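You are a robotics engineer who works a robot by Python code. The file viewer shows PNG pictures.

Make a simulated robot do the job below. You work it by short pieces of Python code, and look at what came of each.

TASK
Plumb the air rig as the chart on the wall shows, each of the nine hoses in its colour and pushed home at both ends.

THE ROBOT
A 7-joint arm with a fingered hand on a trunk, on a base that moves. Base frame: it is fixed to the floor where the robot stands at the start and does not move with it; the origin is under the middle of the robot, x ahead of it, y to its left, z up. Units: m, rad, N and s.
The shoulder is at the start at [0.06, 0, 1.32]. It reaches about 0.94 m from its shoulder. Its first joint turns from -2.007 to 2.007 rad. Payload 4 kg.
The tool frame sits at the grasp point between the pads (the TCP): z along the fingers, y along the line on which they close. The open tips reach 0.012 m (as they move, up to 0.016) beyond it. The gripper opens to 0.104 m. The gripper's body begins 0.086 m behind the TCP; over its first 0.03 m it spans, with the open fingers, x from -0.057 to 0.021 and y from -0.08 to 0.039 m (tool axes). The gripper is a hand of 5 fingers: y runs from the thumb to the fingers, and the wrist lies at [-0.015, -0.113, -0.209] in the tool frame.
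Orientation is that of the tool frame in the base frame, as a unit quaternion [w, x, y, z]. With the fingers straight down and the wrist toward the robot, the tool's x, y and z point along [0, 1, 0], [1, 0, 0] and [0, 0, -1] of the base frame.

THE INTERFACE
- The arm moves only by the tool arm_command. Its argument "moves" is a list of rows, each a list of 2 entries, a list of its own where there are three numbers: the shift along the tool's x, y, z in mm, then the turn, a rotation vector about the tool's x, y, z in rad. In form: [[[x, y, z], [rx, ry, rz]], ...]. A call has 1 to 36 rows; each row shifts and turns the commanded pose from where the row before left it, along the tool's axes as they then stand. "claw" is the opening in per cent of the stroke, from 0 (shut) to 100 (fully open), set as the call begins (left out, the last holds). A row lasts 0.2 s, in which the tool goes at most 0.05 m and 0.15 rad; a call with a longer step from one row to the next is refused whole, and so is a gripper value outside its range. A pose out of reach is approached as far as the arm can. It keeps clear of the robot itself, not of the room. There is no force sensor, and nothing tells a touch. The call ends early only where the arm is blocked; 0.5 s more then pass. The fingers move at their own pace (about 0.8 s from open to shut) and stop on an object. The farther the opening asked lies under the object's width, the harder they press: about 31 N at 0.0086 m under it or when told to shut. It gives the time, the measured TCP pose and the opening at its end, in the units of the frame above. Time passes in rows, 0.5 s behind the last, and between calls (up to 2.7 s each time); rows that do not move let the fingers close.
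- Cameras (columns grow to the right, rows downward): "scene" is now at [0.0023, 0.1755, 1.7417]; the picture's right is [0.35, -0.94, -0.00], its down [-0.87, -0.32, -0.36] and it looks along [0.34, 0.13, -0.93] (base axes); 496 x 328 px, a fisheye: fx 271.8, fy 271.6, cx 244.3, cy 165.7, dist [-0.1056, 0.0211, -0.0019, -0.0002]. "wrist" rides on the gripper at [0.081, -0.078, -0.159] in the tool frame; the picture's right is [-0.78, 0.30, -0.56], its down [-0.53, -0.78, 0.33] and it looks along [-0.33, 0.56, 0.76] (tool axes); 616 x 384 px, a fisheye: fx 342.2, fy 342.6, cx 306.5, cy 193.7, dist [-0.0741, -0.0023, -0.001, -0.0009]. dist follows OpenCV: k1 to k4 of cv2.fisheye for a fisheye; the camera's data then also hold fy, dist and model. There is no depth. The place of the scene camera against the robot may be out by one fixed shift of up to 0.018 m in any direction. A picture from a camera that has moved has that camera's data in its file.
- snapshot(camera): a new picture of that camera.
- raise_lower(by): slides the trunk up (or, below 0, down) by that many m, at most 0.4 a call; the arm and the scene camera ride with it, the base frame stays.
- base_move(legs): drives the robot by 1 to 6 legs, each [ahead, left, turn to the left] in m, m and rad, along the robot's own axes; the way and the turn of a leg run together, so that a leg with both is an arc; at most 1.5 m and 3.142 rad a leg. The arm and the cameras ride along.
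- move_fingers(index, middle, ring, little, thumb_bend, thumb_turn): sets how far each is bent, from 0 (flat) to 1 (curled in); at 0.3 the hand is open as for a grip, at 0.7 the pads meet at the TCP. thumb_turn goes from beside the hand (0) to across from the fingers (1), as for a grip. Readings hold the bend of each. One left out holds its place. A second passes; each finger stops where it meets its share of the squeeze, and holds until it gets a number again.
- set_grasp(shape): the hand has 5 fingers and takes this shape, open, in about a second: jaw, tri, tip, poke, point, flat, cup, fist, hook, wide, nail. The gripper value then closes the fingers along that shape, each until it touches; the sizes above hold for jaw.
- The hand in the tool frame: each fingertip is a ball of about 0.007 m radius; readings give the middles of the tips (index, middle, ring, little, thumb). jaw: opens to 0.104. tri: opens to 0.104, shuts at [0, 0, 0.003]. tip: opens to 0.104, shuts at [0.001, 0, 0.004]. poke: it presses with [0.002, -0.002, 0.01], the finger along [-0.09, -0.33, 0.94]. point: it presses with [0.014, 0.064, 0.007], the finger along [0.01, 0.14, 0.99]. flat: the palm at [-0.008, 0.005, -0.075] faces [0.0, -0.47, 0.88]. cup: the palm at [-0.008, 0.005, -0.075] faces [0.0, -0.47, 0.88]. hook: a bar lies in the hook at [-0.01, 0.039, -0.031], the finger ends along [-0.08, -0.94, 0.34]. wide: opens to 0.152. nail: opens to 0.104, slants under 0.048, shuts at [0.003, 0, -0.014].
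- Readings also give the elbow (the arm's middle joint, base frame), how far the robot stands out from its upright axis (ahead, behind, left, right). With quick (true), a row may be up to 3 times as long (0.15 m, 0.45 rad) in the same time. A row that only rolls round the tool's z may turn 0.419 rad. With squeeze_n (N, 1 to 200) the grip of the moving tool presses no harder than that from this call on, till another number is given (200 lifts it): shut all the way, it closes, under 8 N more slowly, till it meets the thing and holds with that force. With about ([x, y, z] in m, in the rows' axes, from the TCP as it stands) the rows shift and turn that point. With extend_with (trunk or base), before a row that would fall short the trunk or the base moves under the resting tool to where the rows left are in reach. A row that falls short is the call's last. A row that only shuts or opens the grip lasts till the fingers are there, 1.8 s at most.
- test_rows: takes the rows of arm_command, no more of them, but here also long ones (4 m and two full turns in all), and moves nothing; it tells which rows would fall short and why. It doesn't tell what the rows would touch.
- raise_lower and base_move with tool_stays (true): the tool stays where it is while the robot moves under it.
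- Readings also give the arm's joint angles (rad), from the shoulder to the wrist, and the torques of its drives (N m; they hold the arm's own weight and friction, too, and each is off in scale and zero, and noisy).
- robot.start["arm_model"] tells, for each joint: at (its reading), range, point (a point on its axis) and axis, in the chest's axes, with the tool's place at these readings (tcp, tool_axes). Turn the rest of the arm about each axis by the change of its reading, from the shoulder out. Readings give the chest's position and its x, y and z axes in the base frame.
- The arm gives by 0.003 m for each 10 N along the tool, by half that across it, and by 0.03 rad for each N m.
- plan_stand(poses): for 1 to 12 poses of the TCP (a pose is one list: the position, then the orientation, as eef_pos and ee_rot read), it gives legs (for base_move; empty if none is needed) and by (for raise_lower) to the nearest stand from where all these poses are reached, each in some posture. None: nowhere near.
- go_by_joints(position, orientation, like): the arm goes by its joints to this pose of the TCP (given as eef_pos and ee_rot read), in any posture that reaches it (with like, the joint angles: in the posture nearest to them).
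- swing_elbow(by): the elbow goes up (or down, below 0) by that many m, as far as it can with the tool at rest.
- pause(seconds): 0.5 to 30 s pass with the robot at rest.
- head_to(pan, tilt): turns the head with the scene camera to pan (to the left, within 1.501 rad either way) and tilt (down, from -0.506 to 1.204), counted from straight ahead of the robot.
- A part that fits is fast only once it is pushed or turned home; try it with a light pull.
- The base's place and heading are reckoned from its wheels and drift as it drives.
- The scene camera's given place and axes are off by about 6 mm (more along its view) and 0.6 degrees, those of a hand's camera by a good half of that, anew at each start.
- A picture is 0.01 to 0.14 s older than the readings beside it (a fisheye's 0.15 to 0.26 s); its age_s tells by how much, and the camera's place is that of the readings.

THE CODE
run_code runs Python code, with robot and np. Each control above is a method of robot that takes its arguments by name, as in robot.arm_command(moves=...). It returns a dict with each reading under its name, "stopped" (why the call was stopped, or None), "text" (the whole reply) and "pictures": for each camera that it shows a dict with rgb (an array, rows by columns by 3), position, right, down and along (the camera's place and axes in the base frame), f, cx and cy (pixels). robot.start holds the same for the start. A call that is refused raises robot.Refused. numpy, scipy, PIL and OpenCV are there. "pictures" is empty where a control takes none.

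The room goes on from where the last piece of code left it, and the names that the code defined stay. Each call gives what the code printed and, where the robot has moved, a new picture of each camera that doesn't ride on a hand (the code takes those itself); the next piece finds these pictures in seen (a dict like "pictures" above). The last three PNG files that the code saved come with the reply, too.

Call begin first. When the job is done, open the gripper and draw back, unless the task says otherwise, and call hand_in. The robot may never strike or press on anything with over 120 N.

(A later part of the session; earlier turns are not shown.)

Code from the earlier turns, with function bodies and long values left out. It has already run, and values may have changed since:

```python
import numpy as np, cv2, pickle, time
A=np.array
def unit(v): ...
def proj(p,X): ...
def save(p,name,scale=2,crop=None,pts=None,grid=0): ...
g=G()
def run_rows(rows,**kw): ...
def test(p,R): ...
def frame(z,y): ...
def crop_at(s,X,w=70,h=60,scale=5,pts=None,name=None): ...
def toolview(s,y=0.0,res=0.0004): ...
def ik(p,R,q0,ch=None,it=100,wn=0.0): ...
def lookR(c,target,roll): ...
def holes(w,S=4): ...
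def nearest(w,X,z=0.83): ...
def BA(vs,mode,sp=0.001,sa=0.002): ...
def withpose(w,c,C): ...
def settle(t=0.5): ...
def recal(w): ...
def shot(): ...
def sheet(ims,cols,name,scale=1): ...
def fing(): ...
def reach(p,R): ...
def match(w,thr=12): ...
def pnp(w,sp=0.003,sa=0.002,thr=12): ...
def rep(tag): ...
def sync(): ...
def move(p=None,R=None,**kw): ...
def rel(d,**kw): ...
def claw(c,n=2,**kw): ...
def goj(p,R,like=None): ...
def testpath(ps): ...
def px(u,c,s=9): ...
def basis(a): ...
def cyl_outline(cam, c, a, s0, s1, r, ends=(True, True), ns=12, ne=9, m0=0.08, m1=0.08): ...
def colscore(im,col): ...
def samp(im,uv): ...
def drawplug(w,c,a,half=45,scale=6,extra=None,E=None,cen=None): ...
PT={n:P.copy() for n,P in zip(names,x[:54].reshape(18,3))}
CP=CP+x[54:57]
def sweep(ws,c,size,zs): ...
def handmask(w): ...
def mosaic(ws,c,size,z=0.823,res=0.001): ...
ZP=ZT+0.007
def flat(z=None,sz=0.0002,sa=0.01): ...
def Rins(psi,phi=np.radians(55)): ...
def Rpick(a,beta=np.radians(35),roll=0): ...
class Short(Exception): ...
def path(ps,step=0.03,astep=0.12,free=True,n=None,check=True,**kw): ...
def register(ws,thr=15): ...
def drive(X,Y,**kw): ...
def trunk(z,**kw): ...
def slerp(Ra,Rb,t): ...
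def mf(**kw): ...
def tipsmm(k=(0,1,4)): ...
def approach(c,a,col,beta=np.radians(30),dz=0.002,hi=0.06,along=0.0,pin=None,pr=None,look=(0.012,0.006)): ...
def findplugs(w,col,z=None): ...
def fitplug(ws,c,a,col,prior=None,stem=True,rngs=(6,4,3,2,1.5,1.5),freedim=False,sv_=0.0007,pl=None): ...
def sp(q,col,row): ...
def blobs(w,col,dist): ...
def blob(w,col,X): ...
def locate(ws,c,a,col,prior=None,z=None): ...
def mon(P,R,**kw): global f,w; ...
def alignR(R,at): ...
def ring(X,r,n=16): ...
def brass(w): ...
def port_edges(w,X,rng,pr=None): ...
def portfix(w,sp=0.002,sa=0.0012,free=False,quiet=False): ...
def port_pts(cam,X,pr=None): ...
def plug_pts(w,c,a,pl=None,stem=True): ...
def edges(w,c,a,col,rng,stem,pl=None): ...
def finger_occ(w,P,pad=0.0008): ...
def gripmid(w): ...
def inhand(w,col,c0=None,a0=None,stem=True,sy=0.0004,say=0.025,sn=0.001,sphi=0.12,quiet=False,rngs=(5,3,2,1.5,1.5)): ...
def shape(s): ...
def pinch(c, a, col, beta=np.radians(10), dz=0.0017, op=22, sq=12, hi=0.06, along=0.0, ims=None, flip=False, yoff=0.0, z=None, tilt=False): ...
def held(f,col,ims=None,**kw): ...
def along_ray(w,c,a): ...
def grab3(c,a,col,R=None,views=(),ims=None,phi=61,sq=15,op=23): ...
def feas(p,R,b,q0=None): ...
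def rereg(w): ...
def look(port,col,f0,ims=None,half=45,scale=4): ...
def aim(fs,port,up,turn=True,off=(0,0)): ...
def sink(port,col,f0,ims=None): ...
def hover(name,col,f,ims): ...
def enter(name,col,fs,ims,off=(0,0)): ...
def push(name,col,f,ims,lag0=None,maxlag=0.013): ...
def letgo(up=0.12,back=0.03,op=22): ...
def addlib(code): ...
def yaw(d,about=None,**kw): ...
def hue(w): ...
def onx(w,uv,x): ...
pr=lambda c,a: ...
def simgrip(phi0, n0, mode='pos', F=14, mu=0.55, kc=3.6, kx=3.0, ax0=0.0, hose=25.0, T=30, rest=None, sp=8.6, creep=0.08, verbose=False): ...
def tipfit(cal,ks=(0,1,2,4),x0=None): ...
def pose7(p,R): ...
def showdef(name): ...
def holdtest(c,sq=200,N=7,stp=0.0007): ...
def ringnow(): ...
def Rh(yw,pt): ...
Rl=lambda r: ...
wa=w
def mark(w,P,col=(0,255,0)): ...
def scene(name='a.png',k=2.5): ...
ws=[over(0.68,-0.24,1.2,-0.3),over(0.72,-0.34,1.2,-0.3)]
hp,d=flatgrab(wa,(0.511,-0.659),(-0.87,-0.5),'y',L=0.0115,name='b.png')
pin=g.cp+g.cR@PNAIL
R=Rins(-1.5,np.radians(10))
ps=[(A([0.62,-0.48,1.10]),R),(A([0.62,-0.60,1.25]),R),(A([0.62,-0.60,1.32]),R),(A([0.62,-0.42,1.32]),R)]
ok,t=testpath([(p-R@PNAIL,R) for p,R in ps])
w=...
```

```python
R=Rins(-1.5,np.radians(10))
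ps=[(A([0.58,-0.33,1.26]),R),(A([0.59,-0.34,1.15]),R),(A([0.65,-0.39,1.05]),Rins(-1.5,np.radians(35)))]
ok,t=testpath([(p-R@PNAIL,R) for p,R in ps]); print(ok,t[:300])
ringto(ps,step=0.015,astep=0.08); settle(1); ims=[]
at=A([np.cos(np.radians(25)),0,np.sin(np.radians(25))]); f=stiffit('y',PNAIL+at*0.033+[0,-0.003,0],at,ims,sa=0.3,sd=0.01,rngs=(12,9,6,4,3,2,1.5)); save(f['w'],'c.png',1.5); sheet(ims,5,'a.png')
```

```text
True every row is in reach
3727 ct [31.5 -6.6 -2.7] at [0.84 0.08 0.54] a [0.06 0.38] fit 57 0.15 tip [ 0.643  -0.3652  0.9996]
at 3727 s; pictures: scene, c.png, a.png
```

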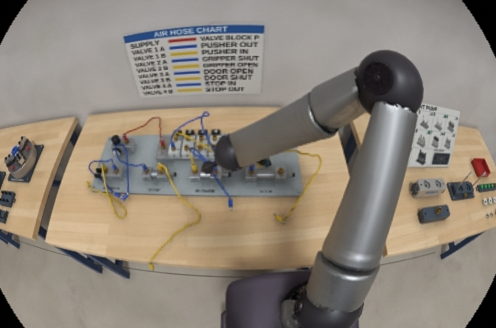

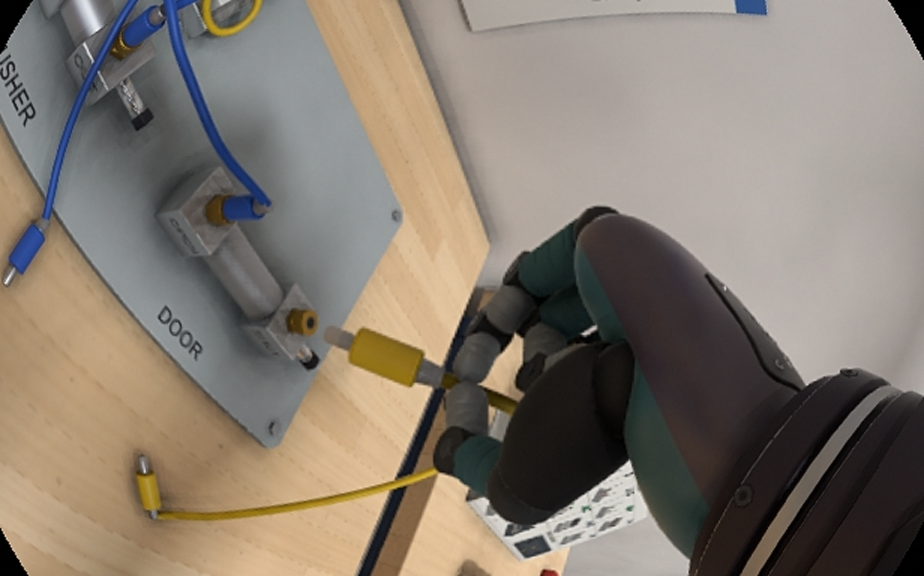

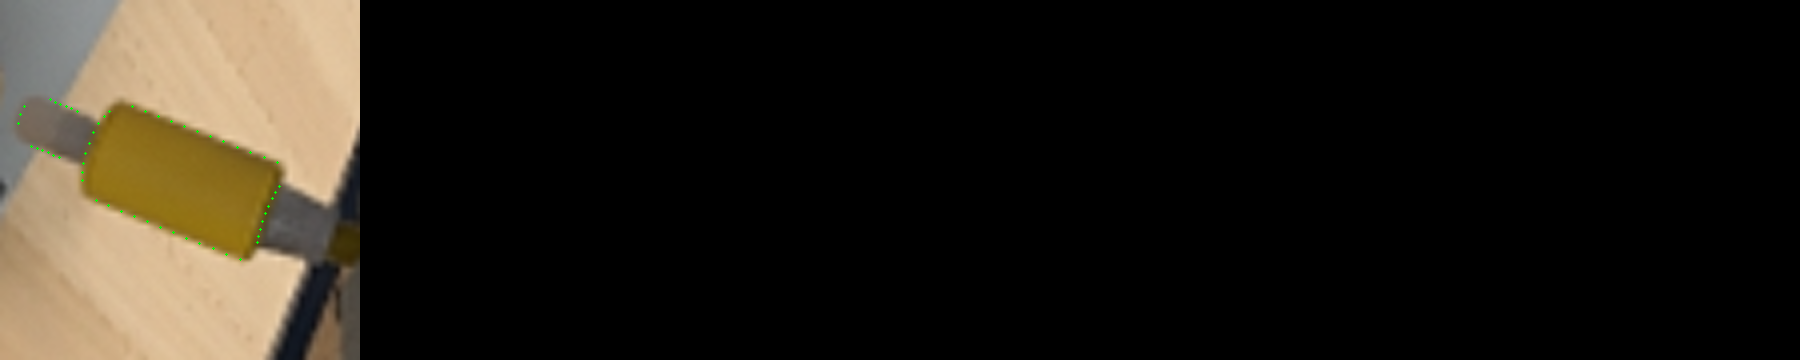

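```python
addlib('''
def enter5(name,col,f,ims,b=0.0015,tries=5,rot=True):
    port=PT[name]; H=[]; left=[0,-0.0022,0.0022,-0.0044,0.0044,-0.0011,0.0011,0.0033,-0.0033]; b0=b; o=left.pop(0)
    for tr in range(tries):
        b=b0+o; f=align5(name,col,f,H,b,ims=ims,rot=rot and tr==0); f0=f; p0=g.cp.copy(); print('  try',tr,'b %.1f'%(b*1000),(f['e']*1000).round(1))
        f,ok,up=descend(name,col,f,ims)
        if ok: print('IN',name); f['b']=b; return f
        c=[x for x in left if (x>o if up>0.0011 else x<o if up<0 else True)] or left; o=c[0]; left.remove(o); print('miss')
        path([(g.cp+[0,0,0.008],None),(p0+[0,0,0.002],None)],free=False,check=False,step=0.003); settle(1); f=stiffit(col,f0['ct'],f0['at'],port=port)
    sheet(ims[-10:],5,'a.png'); raise Short('no entry')
''')
p1,R1=stiffpose('DS',f,-1.4,0.022); ok,t=testpath([(p1+[0,0,0.03],R1),(p1,R1),(p1-[0,0,0.045],R1)]); print(p1+R1@CP,ok,t[:200])
path([(p1+[0,0,0.03],R1),(p1,R1)],step=0.015,astep=0.08); settle(1)
ims=[]; f=stiffit('y',f['ct'],f['at'],ims,port=PT['DS'],sa=0.3); save(f['w'],'c.png',1.5); print(f['w']['nfix'])
f=enter5('DS','y',f,ims); sheet(ims[-10:],5,'a.png')
```

```text
[ 0.619  -0.3092  0.9791] True every row is in reach
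3732 ct [30.9 -5.7  0.3] at [0.89 0.03 0.46] a [-0.06  0.08] fit 57 0.21 tip [ 0.5 -1.1 18.7]
16
3734 ct [30.8 -5.6  0.9] at [0.89 0.02 0.46] a [-0.01  0.  ] fit 57 0.18 tip [-0.9 -0.4  6.3]
3736 ct [30.9 -5.9  0.4] at [0.88 0.03 0.48] a [ 0.   -0.02] fit 56 0.17 tip [-1.5  2.5  2.9]
3739 ct [30.8 -6.2 -0.4] at [0.85 0.05 0.52] a [ 0.03 -0.06] fit 56 0.18 tip [-0.4  1.   4.3]
3740 ct [30.9 -6.2 -0.3] at [0.86 0.05 0.51] a [ 0.03 -0.06] fit 56 0.17 tip [-1.   1.6  4. ]
  try 0 b 1.5 [ 0.4 -0.6  3.2]
   ex 2.0 up 0.3 side -0.4 dep 3.1 da [-0.01  0.  ] F [-0.2  0.5 -3.2]
   ex 4.5 up 0.2 side -0.5 dep 2.6 da [-0.02 -0.01] F [-0.4  0.6 -7.2]
miss
3746 ct [30.9 -5.8  0.4] at [0.88 0.03 0.47] a [ 0.   -0.01] fit 57 0.18 tip [-2.1  1.9  5.9]
3747 ct [31.  -5.9 -0.1] at [0.87 0.04 0.49] a [ 0.02 -0.04] fit 55 0.19 tip [-0.2 -1.2  3.4]
3750 ct [30.9 -5.6  0.5] at [0.87 0.04 0.48] a [ 0.01 -0.03] fit 56 0.19 tip [ 2.  -0.9  2.3]
3752 ct [30.8 -5.7  0.4] at [0.87 0.04 0.48] a [ 0.01 -0.02] fit 56 0.19 tip [ 1.4 -0.2  2.2]
3754 ct [30.9 -5.7  0.4] at [0.88 0.04 0.48] a [ 0.01 -0.02] fit 56 0.20 tip [-0.2 -0.7  2.4]
  try 1 b -0.7 [-0.7 -0.   2.6]
   ex 2.0 up -0.7 side 0.1 dep -1.6 da [-0.  0.] F [-0.3  0.4 -1.3]
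   ex 4.5 up -2.1 side -0.1 dep -1.3 da [ 0.01 -0.  ] F [-0.4  0.6 -4.1]
   ex 7.0 up -4.0 side 0.0 dep -1.1 da [-0.01 -0.01] F [-0.1  0.2 -5.3]
   ex 9.5 up -4.2 side -0.1 dep -1.6 da [-0.02 -0.01] F [-1.   0.6 -7.6]
IN DS
at 3759 s; pictures: scene, c.png, a.png
```

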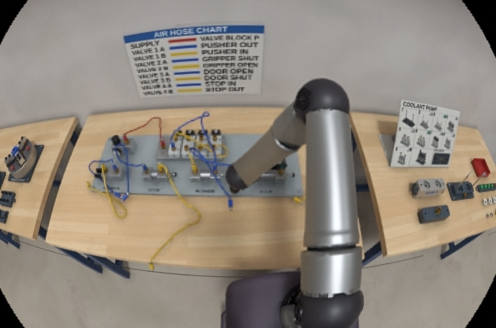

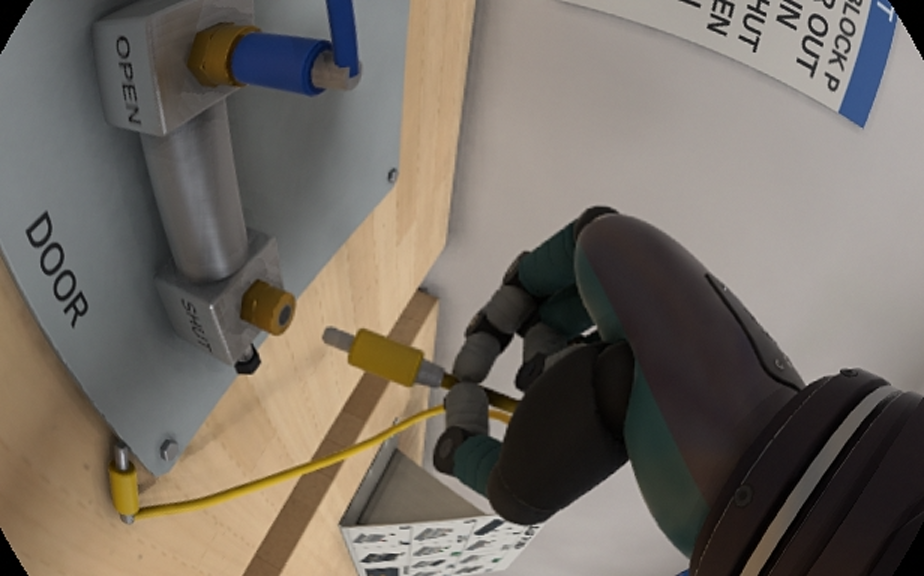

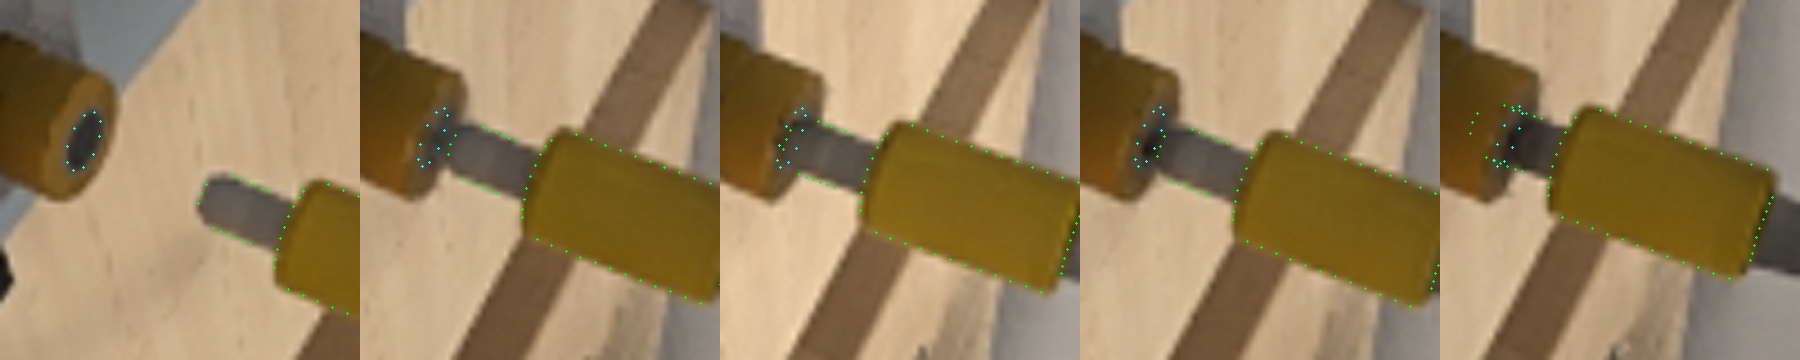

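```python
f=pushhose('DS','y',f,ims,Fok=12); sheet(ims[-5:],5,'a.png'); save(f['w'],'c.png',1.5)
```

```text
3759 gap 6.8 scan 8.0 dz 0.8 a [-0.   -0.04] fit 42 21 grip-c [ 3.6 -1.5 28.9] tq -15.18
3761 gap 6.5 scan 7.4 dz 0.8 a [ 0.03 -0.02] fit 42 19 grip-c [ 3.3 -2.2 29.3] tq -16.22
   F [ 0.1  0.3 -5.8]
3763 gap 6.1 scan 7.0 dz 0.8 a [ 0.01 -0.02] fit 42 18 grip-c [ 3.1 -1.7 28.4] tq -16.28
   F [ 0.4 -0.7 -5.6]
3766 gap 5.3 scan 6.0 dz 0.6 a [ 0.01 -0.04] fit 42 20 grip-c [ 2.7 -1.1 28.3] tq -12.45
   F [  0.3   0.2 -13.3]
3767 gap 4.7 scan 5.4 dz 1.0 a [ 0.03 -0.02] fit 42 18 grip-c [ 2.4 -1.8 28.1] tq -11.36
   F [ -0.   -0.  -15.4]
STOPPED: stopped in row 5: the arm was blocked; the commanded pose is now the measured one
Traceback (most recent call last):
  File "code324", line 1, in <module>
    f=pushhose('DS','y',f,ims,Fok=12); sheet(ims[-5:],5,'a.png'); save(f['w'],'c.png',1.5)
Short: stopped or off: stopped in row 5: the arm was blocked; the commanded pose is now the measured one [0.0024 0.     0.0076] t: 3768.8
eef_pos: [0.8717, -0.0046, 0.9238]
ee_rot: [0.467, 0.339, 0.786, -0.221]
opening: 0.0
shap
at 3769 s; pictures: scene
```

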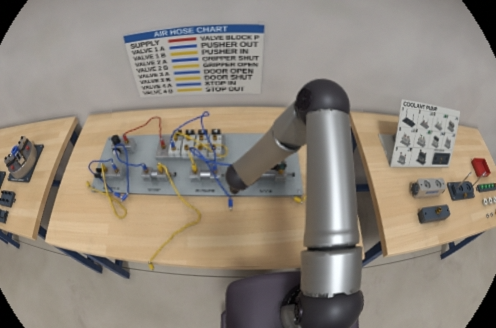

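```python
f=g.f; f=seat(PT['DS'],'y',f,ims); print(force(g.tq0).round(1),tipsmm(),g.p,g.q.round(2),g.last['elbow'] if 'elbow' in g.last else ''); sheet(ims[-5:],5,'a.png'); save(f['w'],'c.png',1.5)
```

```text
3770 gap 3.2 scan 3.2 dz 0.6 a [ 0.02 -0.07] fit 42 20 grip-c [ 3.1 -1.2 29.7] tq -18.1
[ 0.6 -1.  -2.3] [[3.9, 3.0, -13.2], [-8.3, -1.5, -58.5], [2.4, -11.2, -15.0]] [ 0.7255 -0.472   0.9245] [-0.    1.19  0.46  1.77  0.97 -1.38 -1.74] [0.7089, -0.1081, 1.3472]
at 3770 s; pictures: scene, a.png, c.png
```

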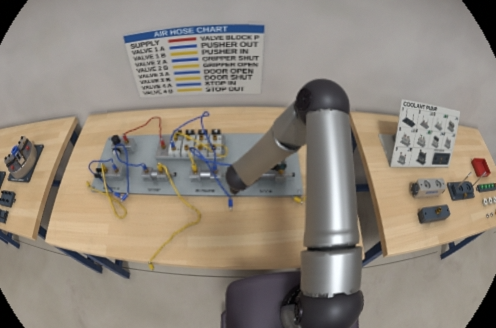

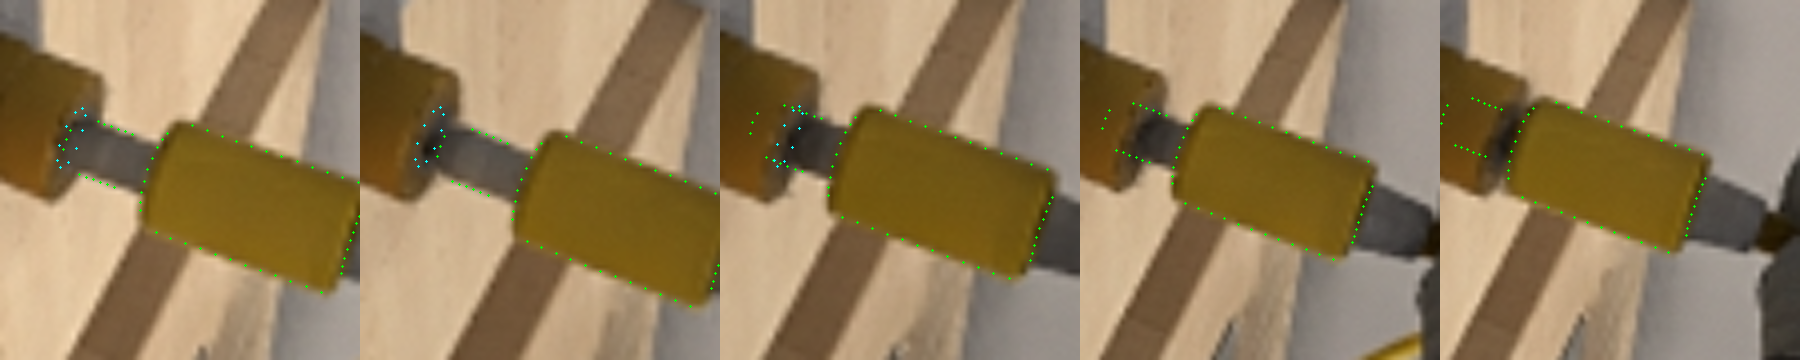

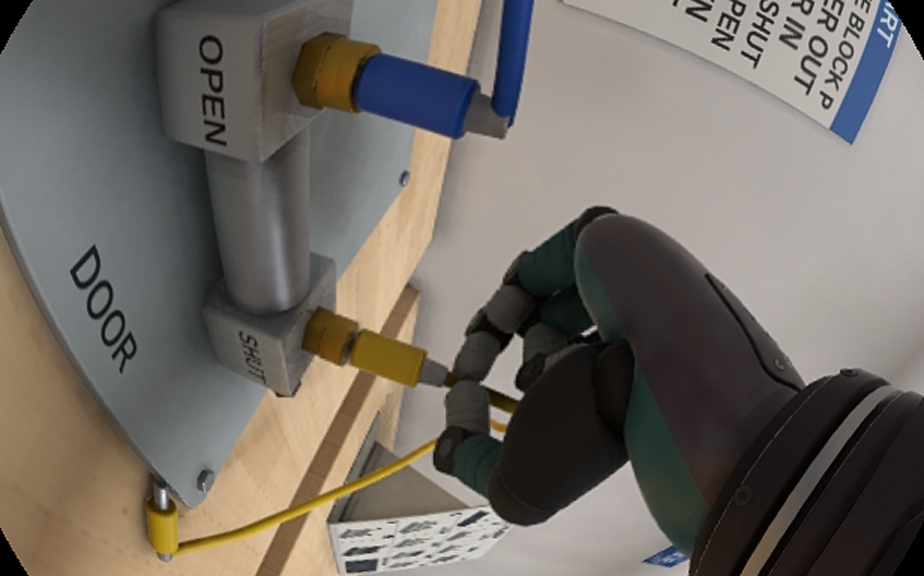

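```python
f=pushhose('DS','y',f,ims,Fok=13.5,Fmax=20); sheet(ims[-5:],5,'a.png'); save(f['w'],'c.png',1.5)
```

```text
3770 gap 2.9 scan 2.8 dz 0.8 a [ 0.01 -0.06] fit 42 19 grip-c [ 2.9 -0.9 29.9] tq -18.32
3772 gap 3.1 scan 3.0 dz 0.4 a [ 0.07 -0.07] fit 42 18 grip-c [ 2.  -1.4 28.8] tq -16.83
   F [ 0.2 -0.6 -4.8]
3774 gap 2.6 scan 2.6 dz 0.4 a [ 0.07 -0.11] fit 42 14 grip-c [ 2.2 -1.3 28.1] tq -15.54
   F [-0.1  0.1 -7.1]
3776 gap 1.6 scan 1.4 dz 0.8 a [ 0.1  -0.14] fit 42 11 grip-c [ 1.2 -0.8 28. ] tq -14.26
   F [  0.9  -1.  -10.4]
3778 gap 1.5 scan 1.2 dz 0.0 a [ 0.09 -0.15] fit 39 15 grip-c [ 1.  -0.4 28. ] tq -11.44
   F [ -0.1   0.5 -15.4]
3783 gap 1.5 scan 1.6 dz 0.0 a [ 0.03 -0.08] fit 42 14 grip-c [-0.9 36.2 61.6] tq -18.79
DS HOME
at 3783 s; pictures: scene, a.png, c.png
```

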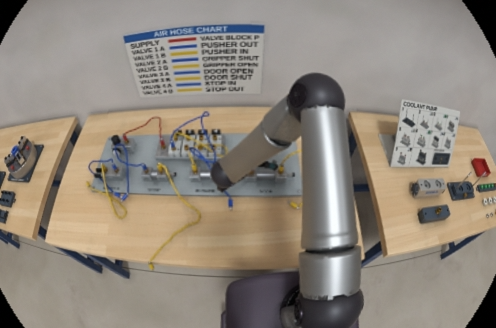

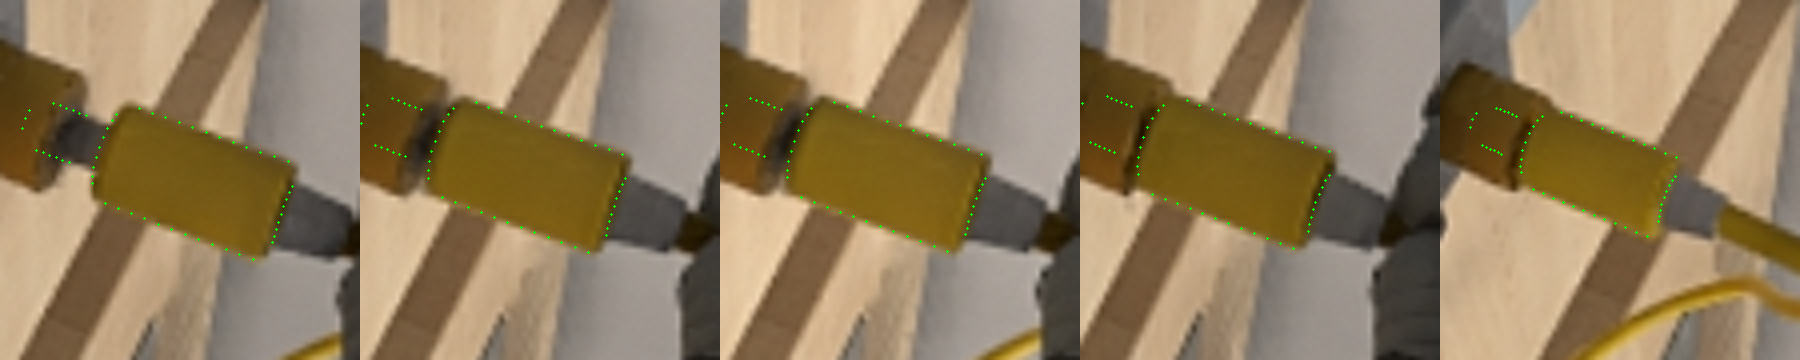

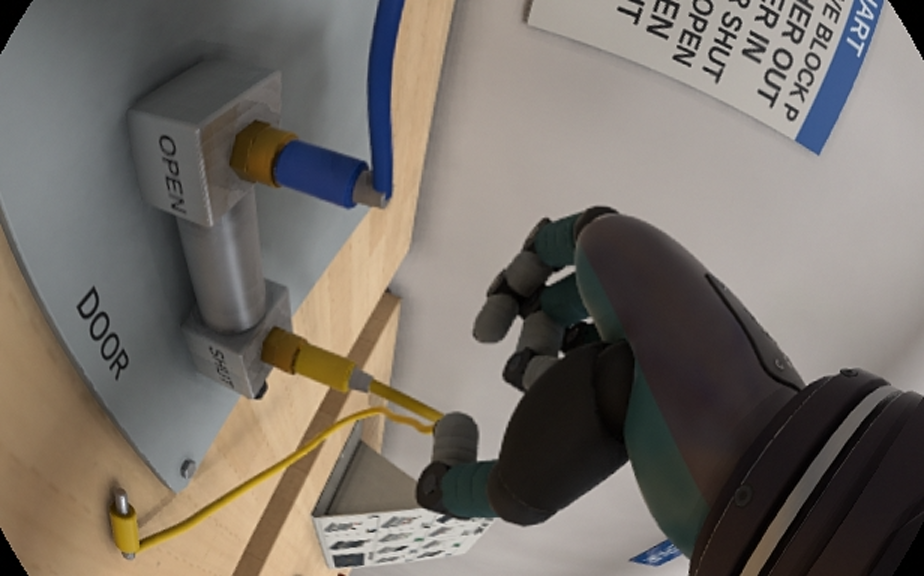

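```python
move(g.cp-g.cR[:,2]*0.03+[0,0,0.04],None,check=False); fly(A([0.60,-0.33,1.12]),Rins(-0.9,0.1)); drive(0.153,-0.22)
ws=[over(0.74,-0.12,1.25,-0.6),over(0.76,-0.22,1.25,-0.3)]; register(ws,thr=22); w3=portfix(shot())
V=vblock(poses=((-0.9,0.76,-0.12,25),(0.3,0.78,-0.20,25),(-0.4,0.84,-0.26,0),(-1.7,0.74,-0.26,20)),z=1.09,box=((0.56,1.0),(-0.42,0.06),(0.82,1.06)),res=0.0025); sheet([v['rgb'] for v in g.vb],2,'b.png')
```

```text
chest [ 0.1525 -0.2095  1.2207]
Traceback (most recent call last):
  File "code327", line 2, in <module>
    ws=[over(0.74,-0.12,1.25,-0.6),over(0.76,-0.22,1.25,-0.3)]; register(ws,thr=22); w3=portfix(shot())
        ~~~~^^^^^^^^^^^^^^^^^^^^^^
Short: would fall short: row 1, 2 (row 1: joint 7 at its end (1 is at the shoulder); short by 0.07 m and 0.349 rad; another posture of the arm reaches the last pose; with extend_with the robot looks for a place from which the rows are in reach)
at 3789 s; pictures: scene
```

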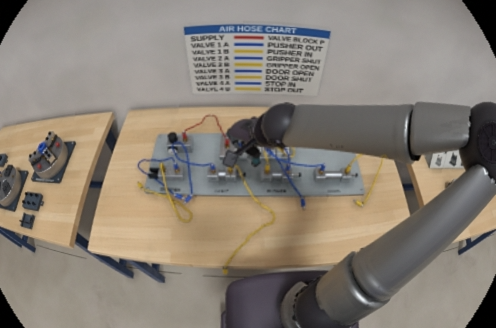

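```python
print(g.q.round(2)); goodpose(A([0.66,-0.2,1.15]),Rins(-0.9,0.1))
ws=[over(0.74,-0.12,1.25,-0.6),over(0.76,-0.22,1.25,-0.3)]; register(ws,thr=22); w3=portfix(shot())
V=vblock(poses=((-0.9,0.76,-0.12,25),(0.3,0.78,-0.20,25),(-0.4,0.84,-0.26,0),(-1.7,0.74,-0.26,20)),z=1.09,box=((0.56,1.0),(-0.42,0.06),(0.82,1.06)),res=0.0025); sheet([v['rgb'] for v in g.vb],2,'b.png')
```

```text
[ 0.94  0.51  1.4   2.18  2.01 -0.37 -2.6 ]
posture [ 0.2   0.21  0.04  1.97  0.78  0.57 -1.45]
register [0, 2] [-0.1 -6.1  1.  -3. ] cost 0.0
portfix 18 18 [0.1 0.5 0.  0.  0.  0.1] sd [0.4 0.5 2. ]
at 3809 s; pictures: scene, a.png, b.png
```

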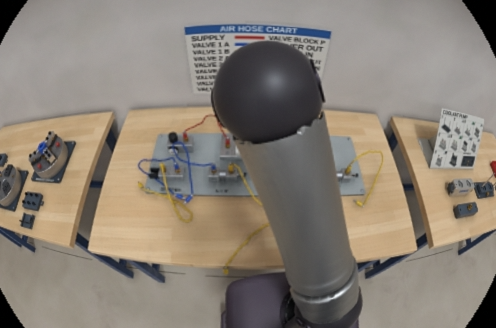

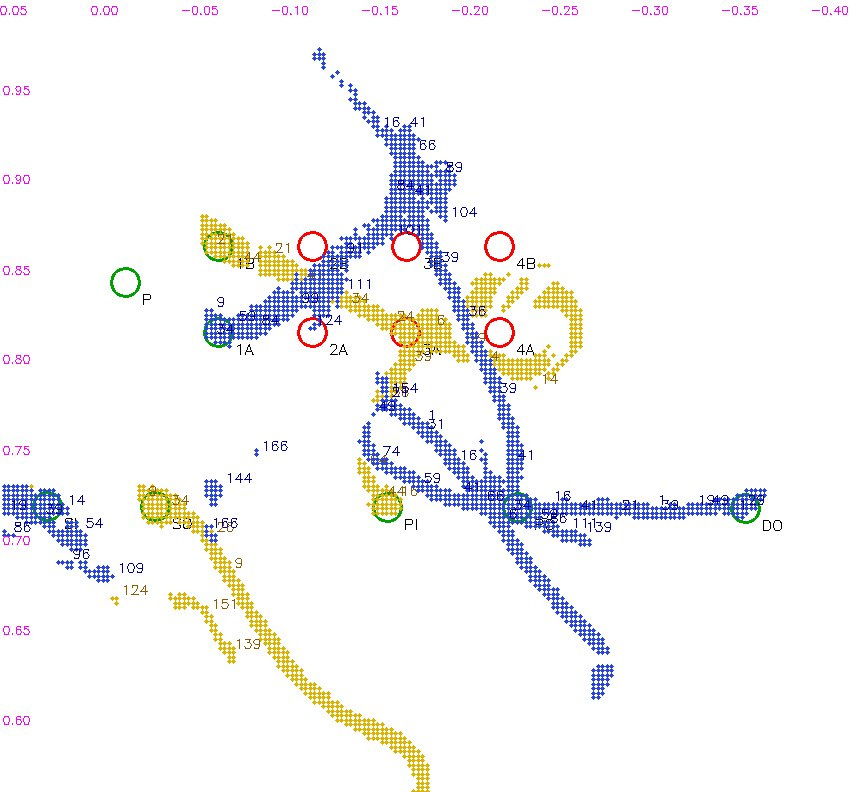

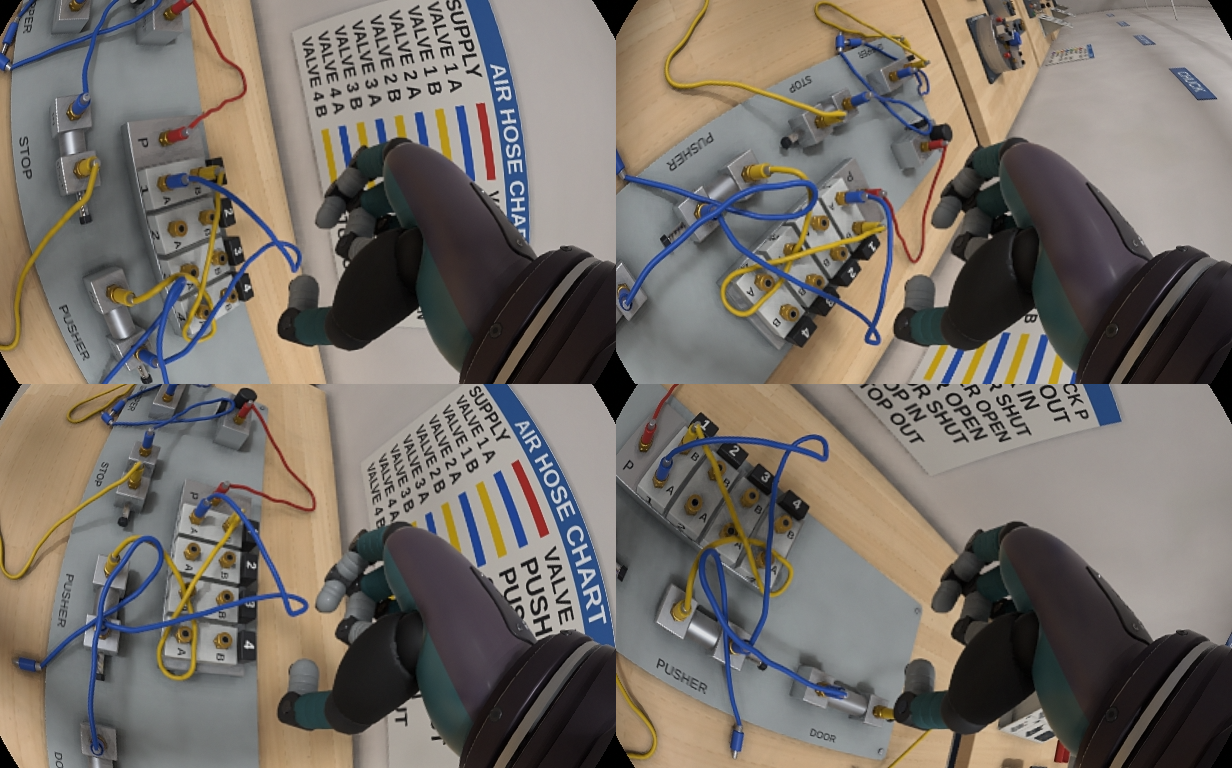

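```python
showdef('regfix')
fly(A([0.62,-0.30,1.08]),Rins(-0.3,0.2))
vs=views2([0.625,-0.275,0.84],psis=(-0.5,0.6),phi=15,h=0.05)
hp,d,R,touch=grab3(vs,[0.615,-0.274,ZP],[-1,0.05,-0.1],'b',L=0.012,name='b.png',dry=True)
sheet([mark(v,[hp]) if False else v['rgb'] for v in vs],2,'c.png'); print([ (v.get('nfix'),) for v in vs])
```

```text
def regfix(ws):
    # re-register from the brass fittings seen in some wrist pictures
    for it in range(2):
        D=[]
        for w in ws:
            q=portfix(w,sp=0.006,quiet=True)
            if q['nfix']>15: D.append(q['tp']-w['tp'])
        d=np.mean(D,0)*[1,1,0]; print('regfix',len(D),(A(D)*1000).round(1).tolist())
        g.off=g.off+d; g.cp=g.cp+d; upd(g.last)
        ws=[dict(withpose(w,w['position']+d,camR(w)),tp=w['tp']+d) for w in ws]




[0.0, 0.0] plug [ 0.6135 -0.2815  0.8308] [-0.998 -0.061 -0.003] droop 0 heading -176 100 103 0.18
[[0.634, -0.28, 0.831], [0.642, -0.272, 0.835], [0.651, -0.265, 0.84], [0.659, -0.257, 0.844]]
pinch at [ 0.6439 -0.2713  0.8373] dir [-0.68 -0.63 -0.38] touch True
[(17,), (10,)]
at 3818 s; pictures: scene, b.png, c.png
```

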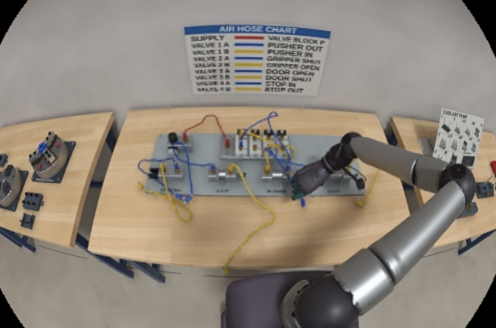

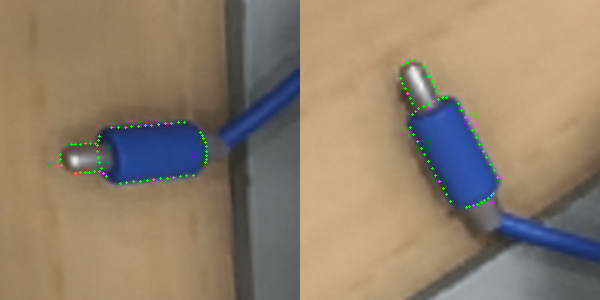

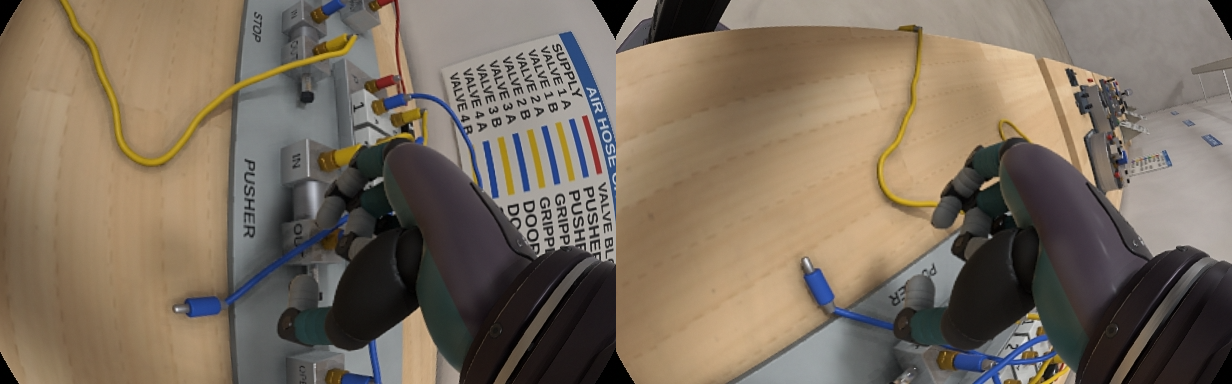

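```python
d2=unit(d*[1,1,0]); hp=A([0.6439,-0.2713,0.8385])
R=npinch(hp,d2,beta=-5,op=16,zmin=0.93)
pin=g.cp+g.cR@PNAIL; R2=Rins(0.0,np.radians(-10))
ps=[(pin+[-0.005,-0.005,0.04],g.cR),(A([0.60,-0.31,0.97]),g.cR),(A([0.52,-0.36,0.98]),Rins(0.4,0)),(A([0.44,-0.40,0.93]),R2)]
ok,t=testpath([(p-R@PNAIL,R) for p,R in ps]); print(ok,t[:300])
ringto(ps if ok else ps[:3],step=0.015); settle(0.6); s=scene('a.png'); save(shot(),'c.png',1.5)
```

```text
touch after 9 mm, F -2.9, z 0.8233
npinch gap 15.1 [[4.6, 6.9, -14.0], [-9.0, -3.9, -50.2], [3.2, -8.2, -15.6]]
True every row is in reach
at 3837 s; pictures: scene, a.png, c.png
```

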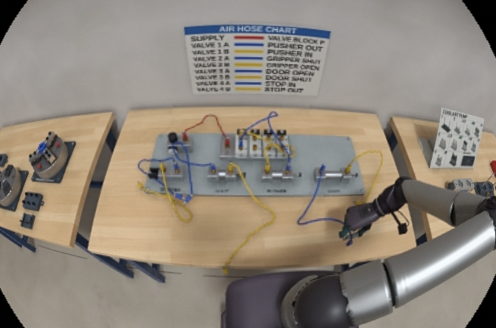

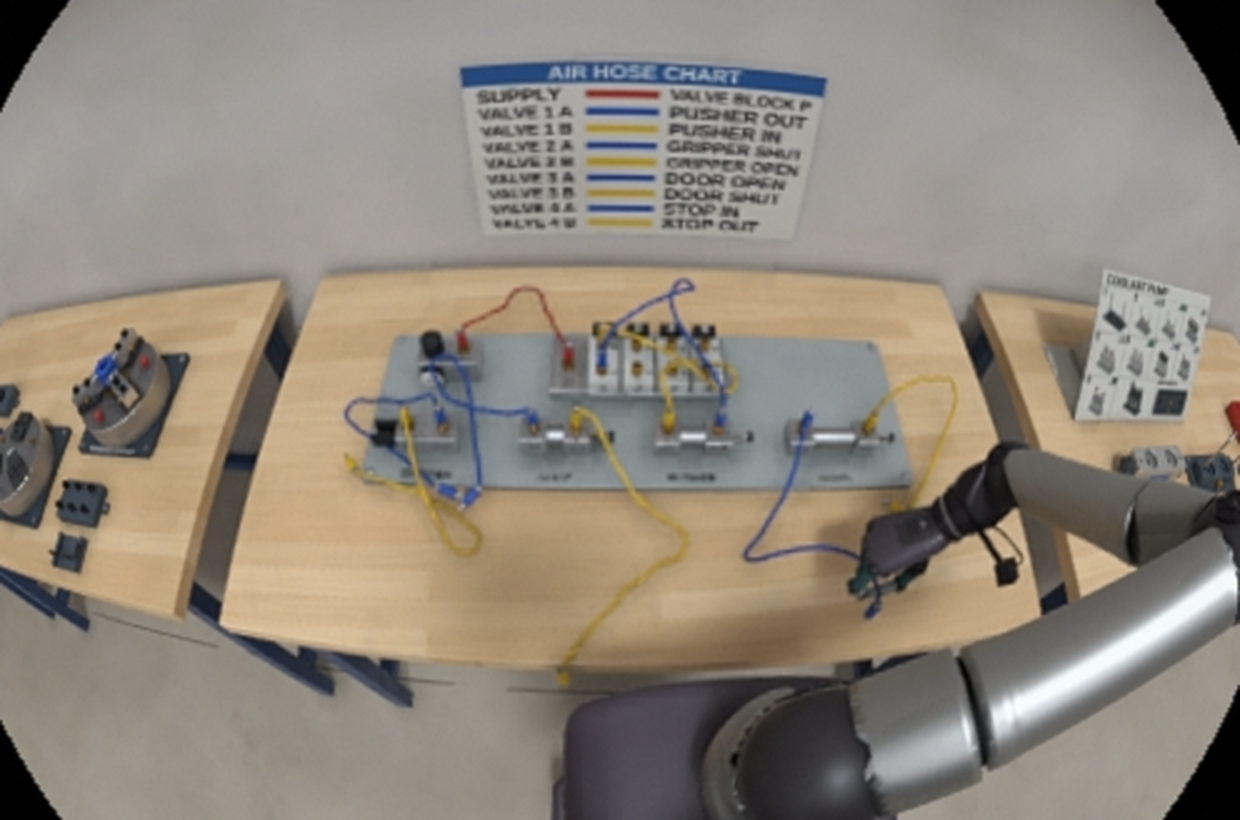

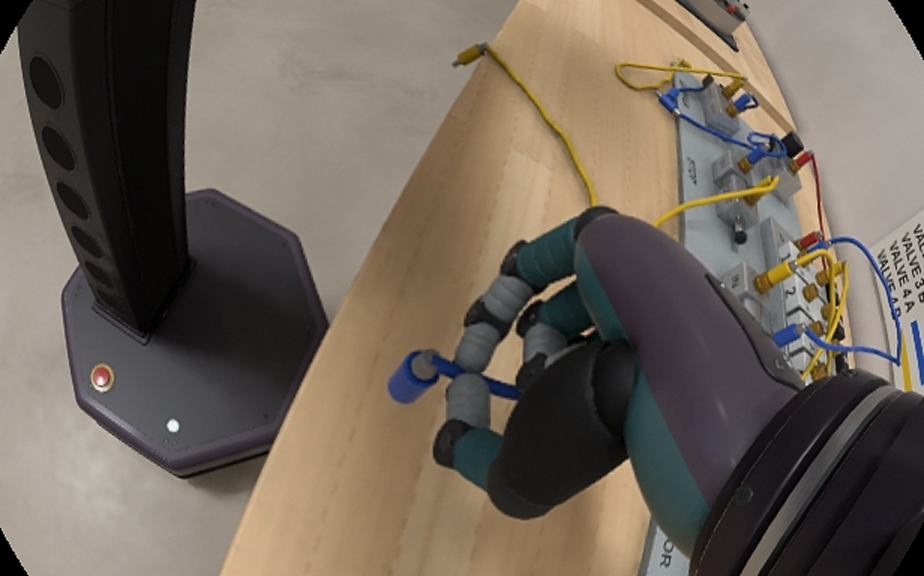

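```python
addlib('''
def laydown(c,psi,beta=15,z=0.832,op=18):
    h=A([np.cos(psi),np.sin(psi),0]); Rp=Rins(psi,np.radians(-beta)); c=A([c[0],c[1],0.]); dz=z-0.832
    ps=[(c-h*0.05+[0,0,0.91+dz],Rp),(c-h*0.05+[0,0,0.878+dz],Rp),(c-h*0.028+[0,0,0.86+dz],Rp),(c-h*0.005+[0,0,0.84+dz],Rp),(c+[0,0,z],Rp)]
    ok,t=testpath([(p-R@PNAIL,R) for p,R in ps])
    if not ok: raise Short(t)
    ringto(ps,step=0.01,astep=0.08); letgo(op,0.07)
''')
laydown((0.485,-0.37),0.45)
fly(A([0.62,-0.3,1.1]),Rins(-0.6,0.1))
vs=[]
for psi,X,Y,ph in ((-0.9,0.78,-0.16,20),(0.3,0.80,-0.20,20),(-1.7,0.76,-0.22,20)):
    fly(A([X,Y,1.09]),Rins(psi,np.radians(ph))); vs.append(shot())
register(vs,thr=12); s=scene('a.png')
```

```text
register [3, 4, 5] [-0.3 -0.3 -1.5  4.3] cost 7.5
at 3863 s; pictures: scene, a.png
```

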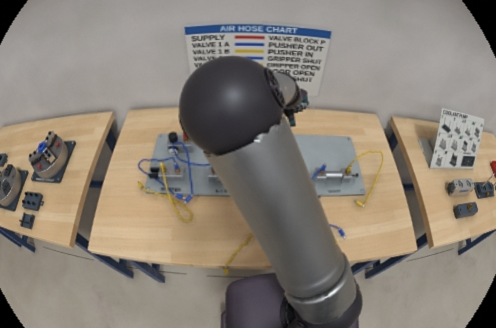

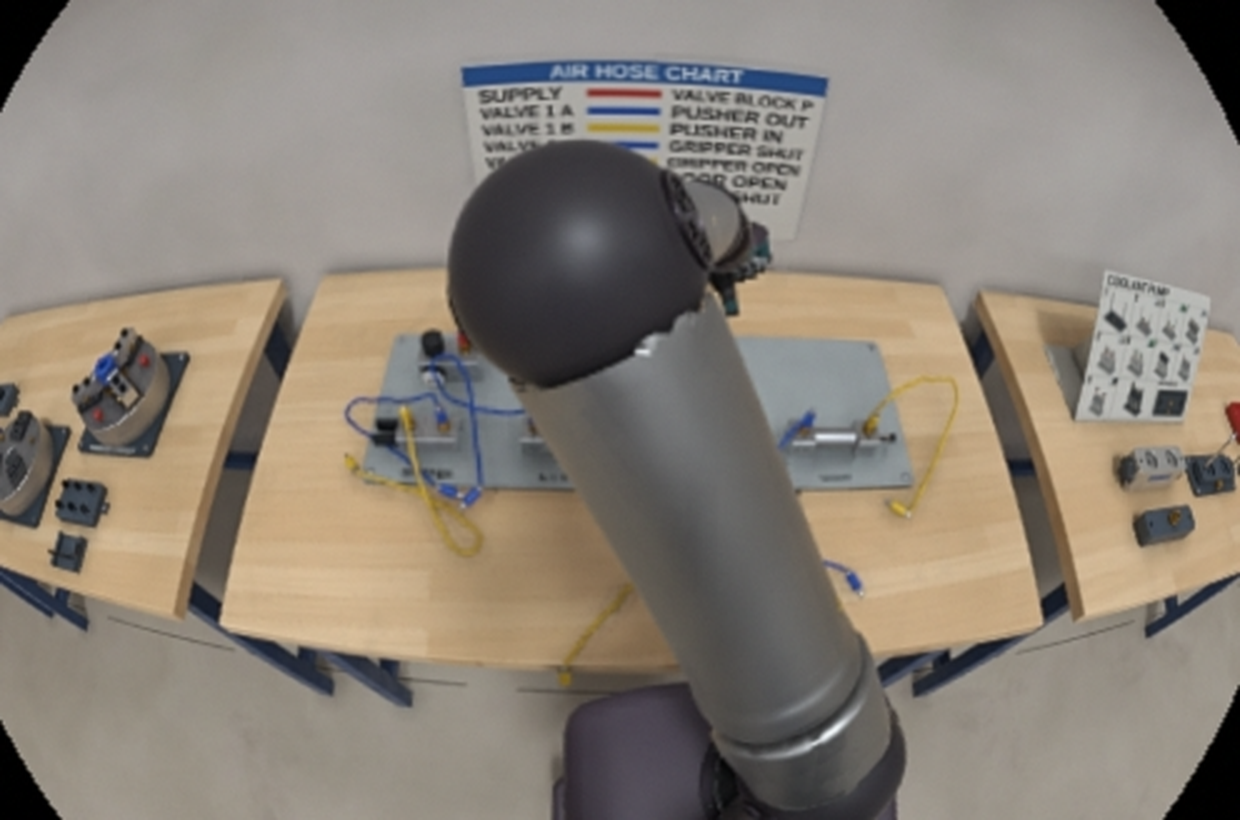

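```python
fly(A([0.62,-0.1,1.1]),Rins(-0.6,0.1)); trunk(1.38)
w=look_top((0.42,0.01),size=(0.18,0.16),psi=-0.2,h=0.25,res=0.0002,px=(200,170)); print(g.p)
```

```text
move err [5.6384 4.8633 1.38  ] [-0.0075 -0.0034  0.001 ]
[ 0.485  -0.0578  0.9164]
at 3872 s; pictures: scene, b.png
```

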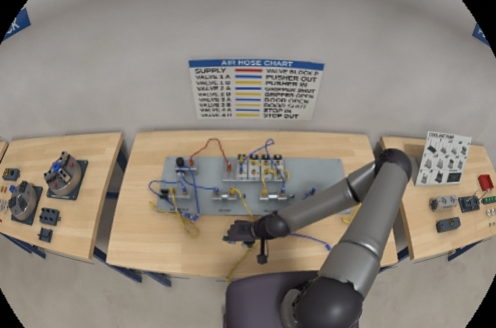

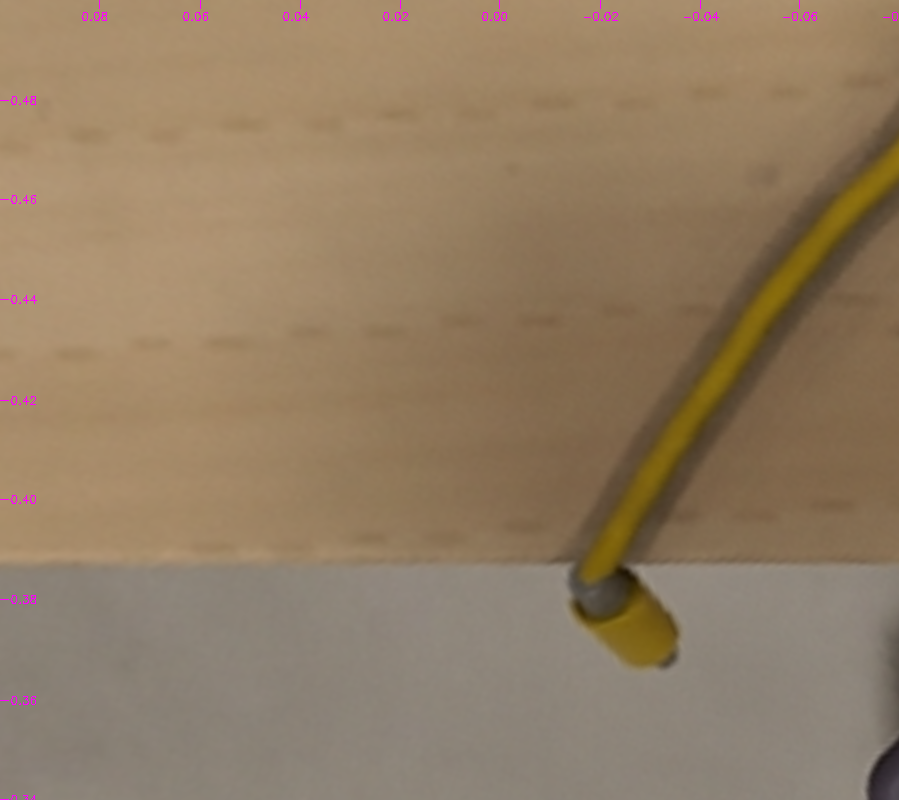

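```python
hp=A([0.405,-0.0305,ZP]); d=unit(A([-0.85,0.52,0]))
R=npinch(hp,d,beta=20,op=16)
pin=g.cp+g.cR@PNAIL
ps=[(pin+[-0.005,0.003,0.02],g.cR),(pin+[-0.003,0.003,0.07],g.cR),(A([0.45,0.12,0.91]),Rins(-1.0,np.radians(-15))),(A([0.46,0.24,0.91]),Rins(-1.25,np.radians(-15)))]
ok,t=testpath([(p-R@PNAIL,R) for p,R in ps]); print(ok,t[:300])
ringto(ps if ok else ps[:2],step=0.015)
if ok: laydown((0.475,0.215),-1.25); fly(A([0.6,-0.25,1.1]),Rins(-0.6,0.1)); s=scene('a.png')
```

```text
touch after 9 mm, F -3.0, z 0.8133
npinch gap 17.2 [[3.9, 4.2, -14.0], [-8.4, -3.7, -47.8], [3.7, -13.0, -16.4]]
True every row is in reach
at 3902 s; pictures: scene, a.png
```

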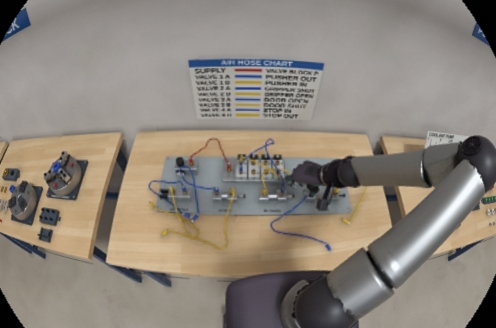

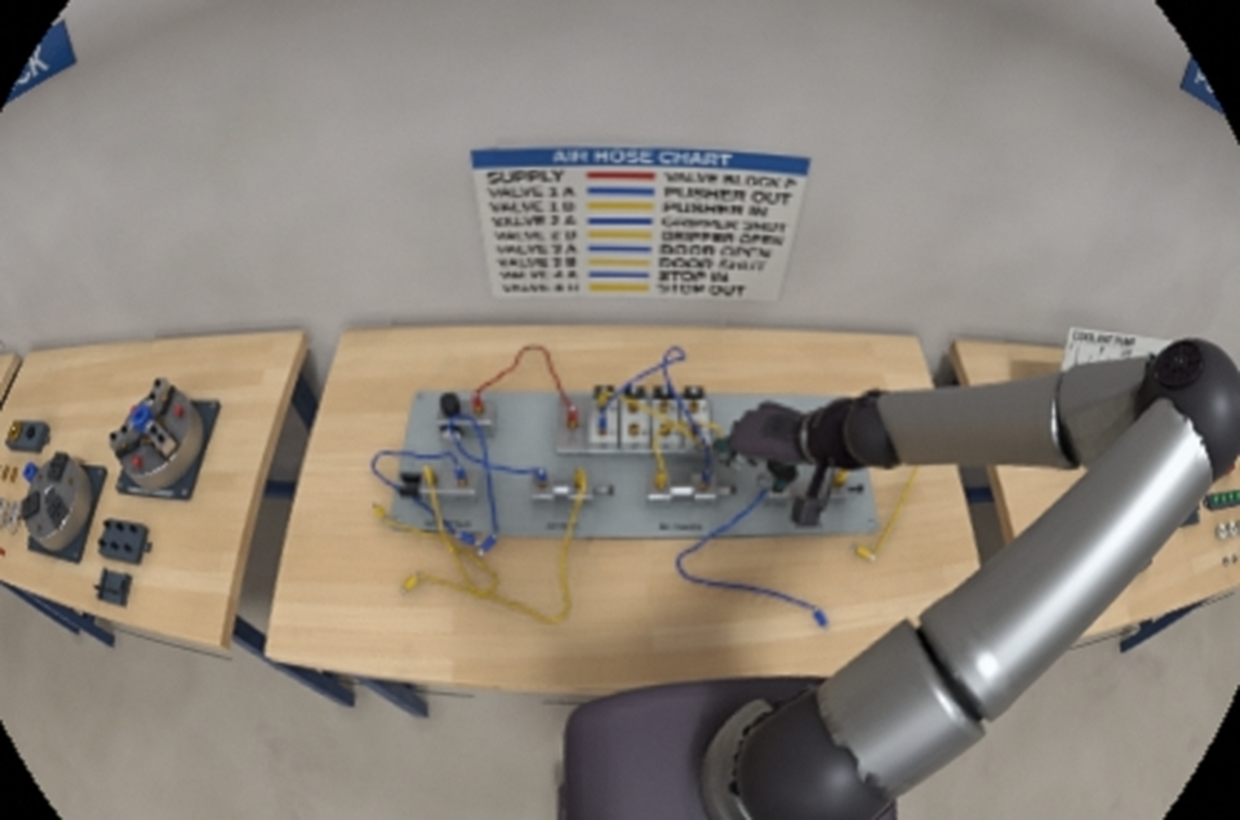

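```python
showdef('hosering')
rel([0,0,0.16]); trunk(1.22); goodpose(A([0.66,-0.2,1.12]),Rins(-0.9,0.1))
vs=[]
for psi,X,Y,ph in ((-0.9,0.84,-0.22,20),(0.3,0.88,-0.20,25),(-0.3,0.88,-0.26,5),(-1.7,0.80,-0.22,20)):
    fly(A([X,Y,1.08]),Rins(psi,np.radians(ph))); vs.append(portfix(shot(),sp=0.003,quiet=True))
Hb=hosetrace(vs,PT['PO']+[0,0,0.0135],A([0,0,-1.]),'b',n=40); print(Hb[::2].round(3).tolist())
def drawpts(v,H,c=(255,0,0),k=1.5):
    im=cv2.resize(v['rgb'],None,fx=k,fy=k,interpolation=cv2.INTER_CUBIC)
    for i,q in enumerate(proj(v,H)): cv2.circle(im,(int(q[0]*k),int(q[1]*k)),2,c if i%5 else (0,255,0),-1)
    return im
sheet([drawpts(v,Hb) for v in vs],2,'a.png')
```

```text
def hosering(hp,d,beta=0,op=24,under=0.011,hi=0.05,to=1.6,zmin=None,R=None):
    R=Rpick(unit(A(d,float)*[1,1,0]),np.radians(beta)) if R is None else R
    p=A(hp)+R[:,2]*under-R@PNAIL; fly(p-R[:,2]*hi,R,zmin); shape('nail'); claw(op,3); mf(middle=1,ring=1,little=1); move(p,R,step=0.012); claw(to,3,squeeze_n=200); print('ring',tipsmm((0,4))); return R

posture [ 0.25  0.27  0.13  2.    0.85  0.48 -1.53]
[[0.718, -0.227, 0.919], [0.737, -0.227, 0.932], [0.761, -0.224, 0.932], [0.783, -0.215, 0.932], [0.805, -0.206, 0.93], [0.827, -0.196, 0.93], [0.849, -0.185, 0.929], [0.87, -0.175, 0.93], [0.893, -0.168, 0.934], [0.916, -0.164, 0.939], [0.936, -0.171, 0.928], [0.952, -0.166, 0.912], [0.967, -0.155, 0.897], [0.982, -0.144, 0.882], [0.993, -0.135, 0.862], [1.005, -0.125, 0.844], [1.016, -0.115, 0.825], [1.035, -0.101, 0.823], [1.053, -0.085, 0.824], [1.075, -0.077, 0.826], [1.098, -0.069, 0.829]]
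at 3920 s; pictures: scene, a.png
```

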